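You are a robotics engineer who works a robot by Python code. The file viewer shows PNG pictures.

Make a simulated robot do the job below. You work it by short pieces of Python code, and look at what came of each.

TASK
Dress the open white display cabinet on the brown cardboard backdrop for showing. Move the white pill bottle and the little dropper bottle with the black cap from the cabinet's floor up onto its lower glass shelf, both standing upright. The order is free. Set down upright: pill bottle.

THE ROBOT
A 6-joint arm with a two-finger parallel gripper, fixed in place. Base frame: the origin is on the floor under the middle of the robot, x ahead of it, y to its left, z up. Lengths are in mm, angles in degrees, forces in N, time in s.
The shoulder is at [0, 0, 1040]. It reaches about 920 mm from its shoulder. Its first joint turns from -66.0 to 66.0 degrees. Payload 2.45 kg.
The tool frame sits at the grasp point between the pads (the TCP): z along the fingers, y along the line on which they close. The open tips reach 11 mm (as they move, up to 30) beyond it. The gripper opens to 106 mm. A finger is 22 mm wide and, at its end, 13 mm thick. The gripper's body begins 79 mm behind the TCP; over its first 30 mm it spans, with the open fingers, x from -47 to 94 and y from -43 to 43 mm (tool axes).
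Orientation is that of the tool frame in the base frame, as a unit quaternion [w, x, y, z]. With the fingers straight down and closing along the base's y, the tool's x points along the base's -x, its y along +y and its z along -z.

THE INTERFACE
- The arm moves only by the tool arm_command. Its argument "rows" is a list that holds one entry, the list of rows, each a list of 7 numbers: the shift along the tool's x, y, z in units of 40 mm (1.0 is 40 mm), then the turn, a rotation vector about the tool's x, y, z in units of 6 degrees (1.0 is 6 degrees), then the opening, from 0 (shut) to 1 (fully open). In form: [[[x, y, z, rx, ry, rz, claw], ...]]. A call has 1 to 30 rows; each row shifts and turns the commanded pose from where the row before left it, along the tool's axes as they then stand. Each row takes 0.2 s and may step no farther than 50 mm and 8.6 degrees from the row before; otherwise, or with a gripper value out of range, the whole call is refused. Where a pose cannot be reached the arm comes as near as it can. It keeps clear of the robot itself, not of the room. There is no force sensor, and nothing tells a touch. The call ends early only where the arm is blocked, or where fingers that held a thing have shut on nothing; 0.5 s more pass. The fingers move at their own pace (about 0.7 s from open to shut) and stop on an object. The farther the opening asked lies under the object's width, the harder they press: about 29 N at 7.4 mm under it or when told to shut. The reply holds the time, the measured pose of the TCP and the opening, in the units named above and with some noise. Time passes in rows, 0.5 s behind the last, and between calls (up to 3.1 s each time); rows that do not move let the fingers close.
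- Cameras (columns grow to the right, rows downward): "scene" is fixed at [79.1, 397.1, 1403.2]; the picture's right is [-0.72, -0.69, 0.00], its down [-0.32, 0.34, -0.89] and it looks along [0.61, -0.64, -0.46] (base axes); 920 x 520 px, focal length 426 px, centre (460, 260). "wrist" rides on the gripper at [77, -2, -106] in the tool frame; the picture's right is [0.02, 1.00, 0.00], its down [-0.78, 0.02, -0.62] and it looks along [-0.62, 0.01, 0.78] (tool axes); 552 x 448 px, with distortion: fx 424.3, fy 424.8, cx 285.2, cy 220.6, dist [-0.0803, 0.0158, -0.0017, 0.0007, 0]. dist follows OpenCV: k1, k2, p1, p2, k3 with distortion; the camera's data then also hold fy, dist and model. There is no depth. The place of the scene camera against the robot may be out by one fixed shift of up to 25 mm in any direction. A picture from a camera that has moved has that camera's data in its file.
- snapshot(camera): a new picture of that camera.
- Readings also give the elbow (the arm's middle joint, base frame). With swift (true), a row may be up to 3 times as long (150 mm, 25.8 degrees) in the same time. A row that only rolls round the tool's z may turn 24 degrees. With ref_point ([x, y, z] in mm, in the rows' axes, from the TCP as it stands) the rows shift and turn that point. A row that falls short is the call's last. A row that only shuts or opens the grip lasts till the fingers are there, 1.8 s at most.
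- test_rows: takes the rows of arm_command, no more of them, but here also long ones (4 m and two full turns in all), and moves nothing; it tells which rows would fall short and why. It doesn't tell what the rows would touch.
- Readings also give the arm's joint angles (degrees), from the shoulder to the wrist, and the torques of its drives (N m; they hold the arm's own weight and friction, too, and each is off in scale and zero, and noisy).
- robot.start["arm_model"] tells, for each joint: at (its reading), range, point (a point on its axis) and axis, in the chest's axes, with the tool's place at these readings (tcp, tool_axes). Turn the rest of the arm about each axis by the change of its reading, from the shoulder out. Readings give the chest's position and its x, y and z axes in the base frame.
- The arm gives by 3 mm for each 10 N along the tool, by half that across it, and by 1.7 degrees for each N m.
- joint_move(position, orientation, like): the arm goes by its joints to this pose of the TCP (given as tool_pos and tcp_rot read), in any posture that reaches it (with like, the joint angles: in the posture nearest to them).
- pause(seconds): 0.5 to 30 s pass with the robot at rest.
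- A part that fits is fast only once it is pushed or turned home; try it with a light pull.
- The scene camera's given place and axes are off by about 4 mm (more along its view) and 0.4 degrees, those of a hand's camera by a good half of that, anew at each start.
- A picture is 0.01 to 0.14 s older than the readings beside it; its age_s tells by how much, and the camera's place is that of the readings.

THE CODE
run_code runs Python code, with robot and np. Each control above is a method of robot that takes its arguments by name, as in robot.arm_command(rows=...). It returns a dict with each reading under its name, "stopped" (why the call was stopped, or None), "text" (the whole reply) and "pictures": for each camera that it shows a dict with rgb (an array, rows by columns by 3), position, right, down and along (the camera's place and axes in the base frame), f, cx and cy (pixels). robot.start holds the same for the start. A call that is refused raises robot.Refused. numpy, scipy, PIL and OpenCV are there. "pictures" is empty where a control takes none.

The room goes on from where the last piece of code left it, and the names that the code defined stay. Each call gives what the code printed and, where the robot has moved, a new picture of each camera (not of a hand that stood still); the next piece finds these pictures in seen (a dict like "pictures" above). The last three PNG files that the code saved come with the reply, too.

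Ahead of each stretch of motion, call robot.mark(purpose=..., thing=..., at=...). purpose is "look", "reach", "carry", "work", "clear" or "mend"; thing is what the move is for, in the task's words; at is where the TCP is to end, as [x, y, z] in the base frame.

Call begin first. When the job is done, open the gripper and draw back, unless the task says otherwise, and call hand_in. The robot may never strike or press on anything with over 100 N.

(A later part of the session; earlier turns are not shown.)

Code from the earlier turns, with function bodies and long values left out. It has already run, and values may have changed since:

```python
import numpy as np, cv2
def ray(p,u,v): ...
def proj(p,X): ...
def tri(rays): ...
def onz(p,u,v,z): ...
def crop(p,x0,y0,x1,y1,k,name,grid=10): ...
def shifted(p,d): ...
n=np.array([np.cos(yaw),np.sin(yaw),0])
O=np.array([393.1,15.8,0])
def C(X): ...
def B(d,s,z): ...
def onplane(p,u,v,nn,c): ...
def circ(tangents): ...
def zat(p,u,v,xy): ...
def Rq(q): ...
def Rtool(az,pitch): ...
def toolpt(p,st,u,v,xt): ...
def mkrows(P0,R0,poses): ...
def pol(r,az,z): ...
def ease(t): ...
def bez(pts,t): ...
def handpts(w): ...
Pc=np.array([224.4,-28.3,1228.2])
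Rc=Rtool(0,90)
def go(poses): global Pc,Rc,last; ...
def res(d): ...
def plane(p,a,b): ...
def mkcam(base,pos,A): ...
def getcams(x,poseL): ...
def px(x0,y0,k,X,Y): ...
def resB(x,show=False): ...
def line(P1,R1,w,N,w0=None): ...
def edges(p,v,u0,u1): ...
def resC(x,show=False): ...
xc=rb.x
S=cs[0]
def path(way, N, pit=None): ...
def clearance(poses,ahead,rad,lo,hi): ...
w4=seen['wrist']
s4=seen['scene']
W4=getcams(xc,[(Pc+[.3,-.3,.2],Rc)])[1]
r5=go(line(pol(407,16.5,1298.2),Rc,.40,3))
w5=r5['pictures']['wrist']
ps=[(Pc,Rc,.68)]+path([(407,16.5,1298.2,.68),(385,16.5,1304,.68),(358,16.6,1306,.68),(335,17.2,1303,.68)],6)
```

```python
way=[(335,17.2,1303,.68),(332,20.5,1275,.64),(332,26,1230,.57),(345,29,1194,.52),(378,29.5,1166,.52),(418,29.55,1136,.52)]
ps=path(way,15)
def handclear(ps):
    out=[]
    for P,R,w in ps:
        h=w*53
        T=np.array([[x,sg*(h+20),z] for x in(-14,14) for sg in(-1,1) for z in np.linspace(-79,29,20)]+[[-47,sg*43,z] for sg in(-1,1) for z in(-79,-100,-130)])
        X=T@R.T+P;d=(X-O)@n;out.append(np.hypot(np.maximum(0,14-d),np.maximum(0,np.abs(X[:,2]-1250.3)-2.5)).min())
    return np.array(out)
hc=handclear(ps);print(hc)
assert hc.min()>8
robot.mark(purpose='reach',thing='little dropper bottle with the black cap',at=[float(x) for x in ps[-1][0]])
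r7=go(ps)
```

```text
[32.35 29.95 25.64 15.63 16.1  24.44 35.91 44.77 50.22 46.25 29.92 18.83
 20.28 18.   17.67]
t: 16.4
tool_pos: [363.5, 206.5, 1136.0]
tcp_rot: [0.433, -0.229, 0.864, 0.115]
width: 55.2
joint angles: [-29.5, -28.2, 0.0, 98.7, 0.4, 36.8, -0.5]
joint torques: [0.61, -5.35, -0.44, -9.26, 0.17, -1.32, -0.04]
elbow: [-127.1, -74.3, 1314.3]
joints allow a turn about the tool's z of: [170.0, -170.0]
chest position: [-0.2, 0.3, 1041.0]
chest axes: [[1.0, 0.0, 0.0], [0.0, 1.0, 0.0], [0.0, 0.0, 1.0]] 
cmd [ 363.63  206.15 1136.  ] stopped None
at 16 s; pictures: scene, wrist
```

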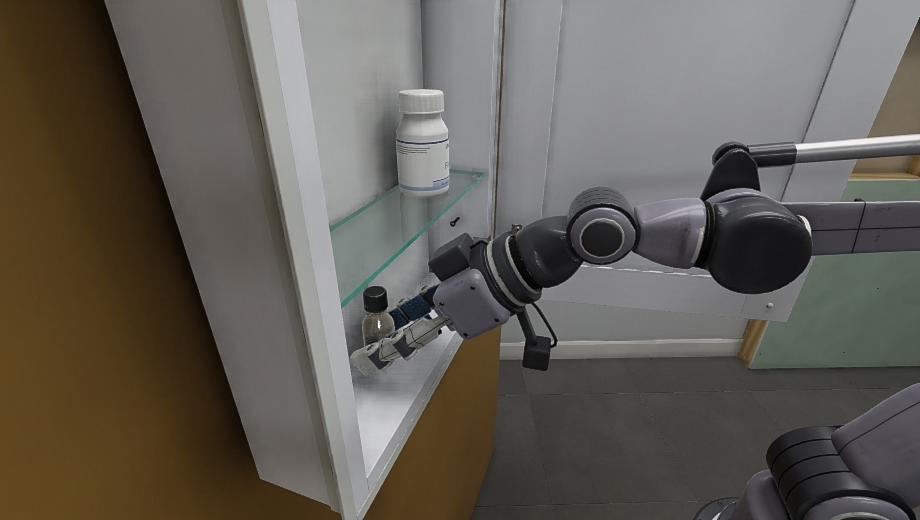

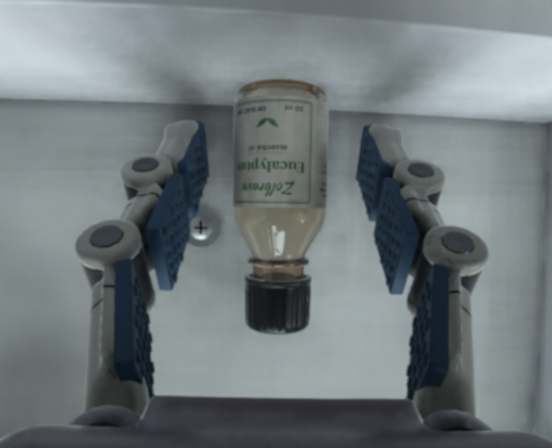

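```python
r8=go([(Pc,Rc,.21)])
```

```text
t: 16.9
tool_pos: [363.5, 206.5, 1136.0]
tcp_rot: [0.433, -0.229, 0.864, 0.115]
width: 30.5
joint angles: [-29.5, -28.2, 0.0, 98.7, 0.4, 36.8, -0.5]
joint torques: [0.16, -5.07, -0.14, -9.4, 0.18, -1.17, -0.04]
elbow: [-127.1, -74.3, 1314.3]
joints allow a turn about the tool's z of: [170.0, -170.0]
chest position: [-0.2, 0.3, 1041.0]
chest axes: [[1.0, 0.0, 0.0], [0.0, 1.0, 0.0], [0.0, 0.0, 1.0]] 
cmd [ 363.63  206.15 1136.  ] stopped None
at 17 s; pictures: scene, wrist
```

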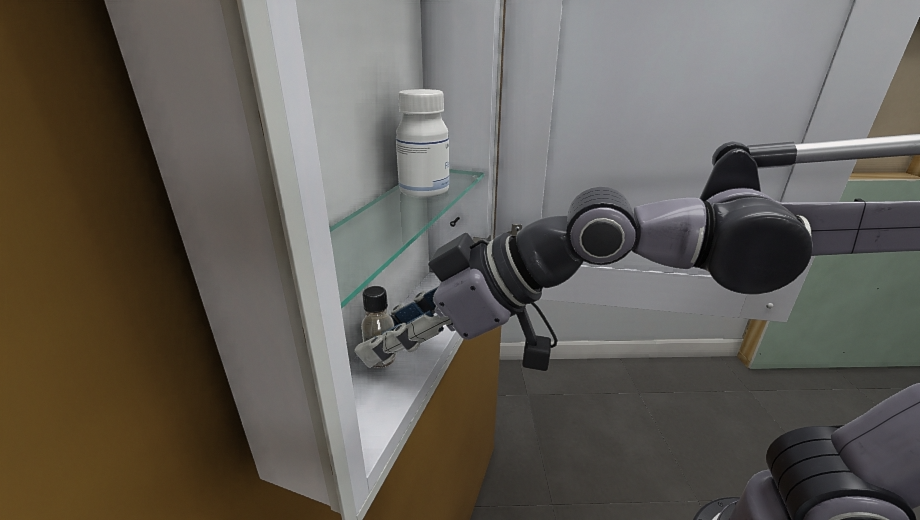

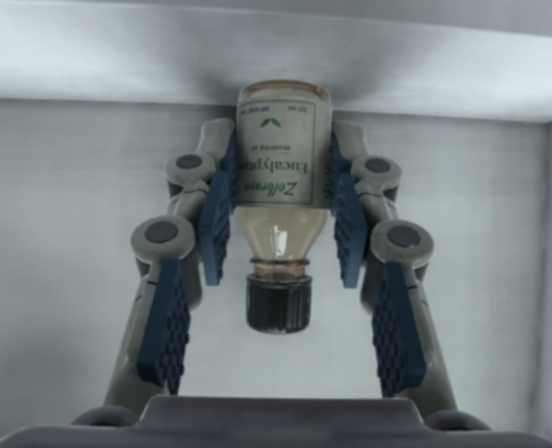

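```python
w8=seen['wrist']
way=[(418,29.55,1136,.21),(411,29.55,1146,.21),(374,29.6,1164,.21),(342,29.8,1186,.21),(333,30,1220,.21),(333,30.3,1282,.21),(345,30.5,1308,.21),(376,30.5,1312,.21),(401,30.5,1305,.21),(406,30.5,1296,.21)]
ps=path(way,19);c1=clearance(ps,15,16.5,38.5,45);c2=handclear(ps);print(c1,c2)
assert c1[:-2].min()>8 and c2.min()>8
robot.mark(purpose='carry',thing='little dropper bottle with the black cap',at=[float(x) for x in pol(406,30.5,1290.5)])
r9=go(ps)
```

```text
[64.86 58.96 52.39 45.82 37.56 27.56 17.47 13.41 15.66 16.98 17.04 17.08
 13.74 15.81 19.72 18.11 13.4   7.38  5.  ] [16.84 16.9  14.28 23.22 40.33 58.81 56.18 45.42 30.75 16.24 14.91 28.17
 32.22 30.21 30.57 27.68 22.96 16.95 14.57]
t: 21.0
tool_pos: [349.0, 206.1, 1294.6]
tcp_rot: [0.431, -0.234, 0.864, 0.117]
width: 30.5
joint angles: [-30.7, -26.7, 0.0, 67.0, -0.6, 36.9, 0.7]
joint torques: [0.44, -4.42, -0.44, -9.38, 0.19, -1.31, -0.09]
elbow: [-119.0, -71.1, 1319.5]
joints allow a turn about the tool's z of: [170.0, -170.0]
chest position: [-0.2, 0.3, 1041.0]
chest axes: [[1.0, 0.0, 0.0], [0.0, 1.0, 0.0], [0.0, 0.0, 1.0]] 
cmd [ 349.82  206.06 1296.  ] stopped None
at 21 s; pictures: scene, wrist
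```

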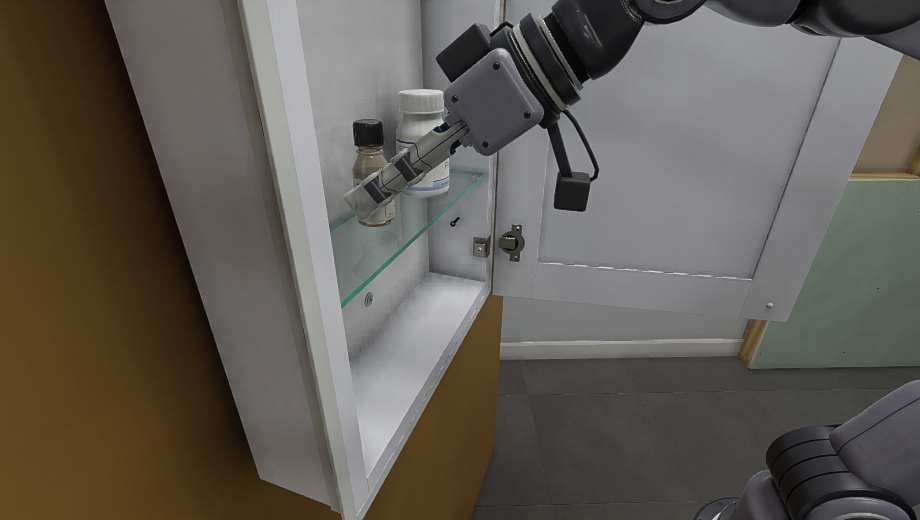

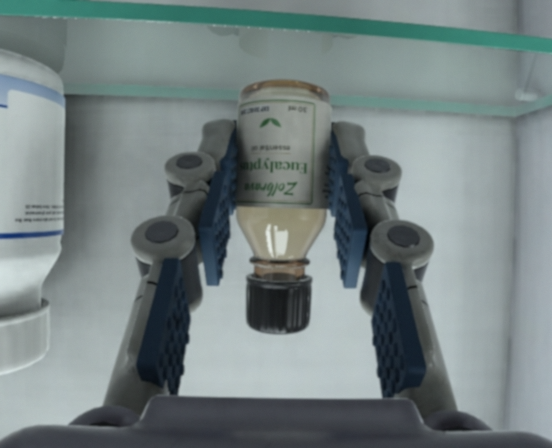

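```python
w9=seen['wrist']
W9=getcams(xc,[(Pc,Rc)])[1];W8=getcams(xc,[(pol(418,29.55,1136),Rtool(29.55,37))])[1]
def vedge(p,u,v0,v1,green=False):
    a=p['rgb'][:,u-5:u+6].astype(float).mean(1);g=(a[:,1]-a[:,0]) if green else a.mean(1)
    d=-np.gradient(g);i=v0+np.argmax(d[v0:v1]);a,b,c=d[i-1:i+2];return i+.5*(a-c)/(a-2*b+c)
for u in (100,160,200,370,430,480):
    v=vedge(w8,u,95,125);v2=vedge(w9,u,85,122,True);v3=vedge(w9,u,5,60,True)
    print(u,round(v,1),C(onplane(W8,u,v,n,92.5)),round(v2,1),C(onplane(W9,u,v2,n,90.5)),round(v3,1),C(onplane(W9,u,v3,n,14)))
```

```text
100 100.1 [  92.5   116.   1097.99] 94.4 [  90.5   119.31 1253.26] 17.9 [  14.    141.9  1253.64]
160 102.2 [  92.5   139.85 1098.1 ] 96.2 [  90.5   144.38 1253.19] 20.6 [  14.    156.69 1253.62]
200 103.7 [  92.5   155.88 1098.18] 97.9 [  90.5   161.3  1253.22] 22.9 [  14.    166.67 1253.67]
370 111.7 [  92.5   226.94 1098.51] 106.6 [  90.5   236.89 1253.43] 34.9 [  14.    211.25 1253.71]
430 114.9 [  92.5   253.94 1098.52] 110.0 [  90.5   265.89 1253.4 ] 40.5 [  14.    228.33 1253.81]
480 118.0 [  92.5   277.59 1098.62] 113.4 [  90.5   291.41 1253.46] 45.6 [  14.    243.35 1253.91]
at 21 s; pictures: none, as the robot has not moved
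```

```python
r10=go(line(pol(406,30.5,1290.4),Rc,.21,3))
```

```text
t: 21.8
tool_pos: [350.4, 206.4, 1290.4]
tcp_rot: [0.432, -0.234, 0.863, 0.116]
width: 30.5
joint angles: [-30.7, -27.0, 0.0, 67.9, -0.7, 36.9, 0.8]
joint torques: [-0.15, -5.65, -0.25, -7.8, 0.1, -0.78, 0.04]
elbow: [-122.5, -70.5, 1320.2]
joints allow a turn about the tool's z of: [170.0, -170.0]
chest position: [-0.2, 0.3, 1041.0]
chest axes: [[1.0, 0.0, 0.0], [0.0, 1.0, 0.0], [0.0, 0.0, 1.0]] 
cmd [ 349.82  206.06 1290.4 ] stopped None
at 22 s; pictures: scene, wrist
```

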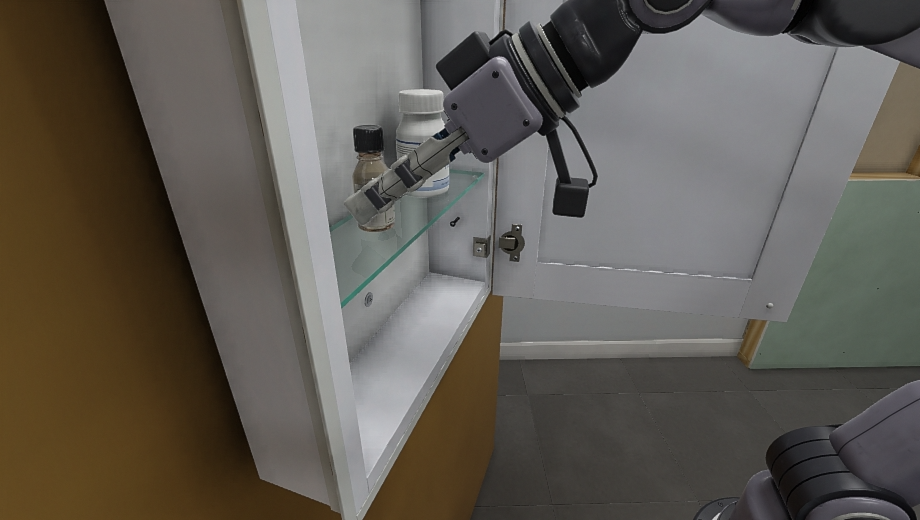

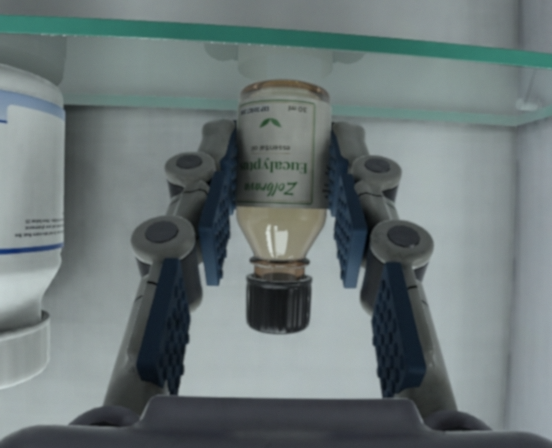

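```python
robot.mark(purpose='clear',thing='little dropper bottle with the black cap',at=[float(x) for x in pol(295,30.5,1320)])
ps=[(Pc,Rc,.52)]+path([(406,30.5,1290.4,.52),(385,30.5,1297,.52),(355,30.5,1305,.52),(295,30.5,1320,1.0)],9)
ps=[(P,R,min(1.0,w)) for P,R,w in ps]
r11=go(ps)
```

```text
t: 24.7
tool_pos: [254.4, 150.1, 1321.0]
tcp_rot: [0.431, -0.235, 0.863, 0.116]
width: 105.8
joint angles: [-31.4, -41.6, 0.0, 50.5, -1.8, 37.0, 2.0]
joint torques: [0.89, -0.93, -0.49, -8.02, 0.17, -1.14, -0.09]
elbow: [-174.2, -106.5, 1273.7]
joints allow a turn about the tool's z of: [170.0, -170.0]
chest position: [-0.2, 0.3, 1041.0]
chest axes: [[1.0, 0.0, 0.0], [0.0, 1.0, 0.0], [0.0, 0.0, 1.0]] 
cmd [ 254.18  149.72 1320.  ] stopped None
at 25 s; pictures: scene, wrist
```

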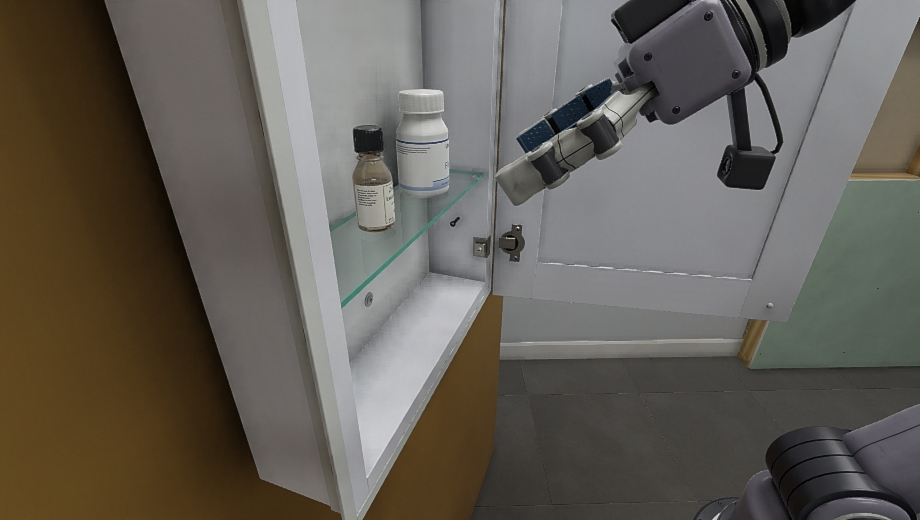

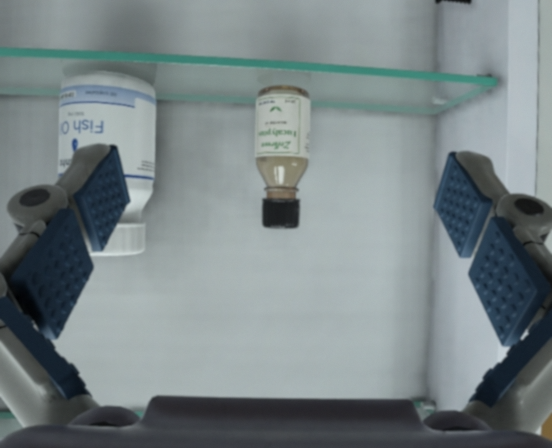

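Request:
hand_in()

```text
Handed in.
```

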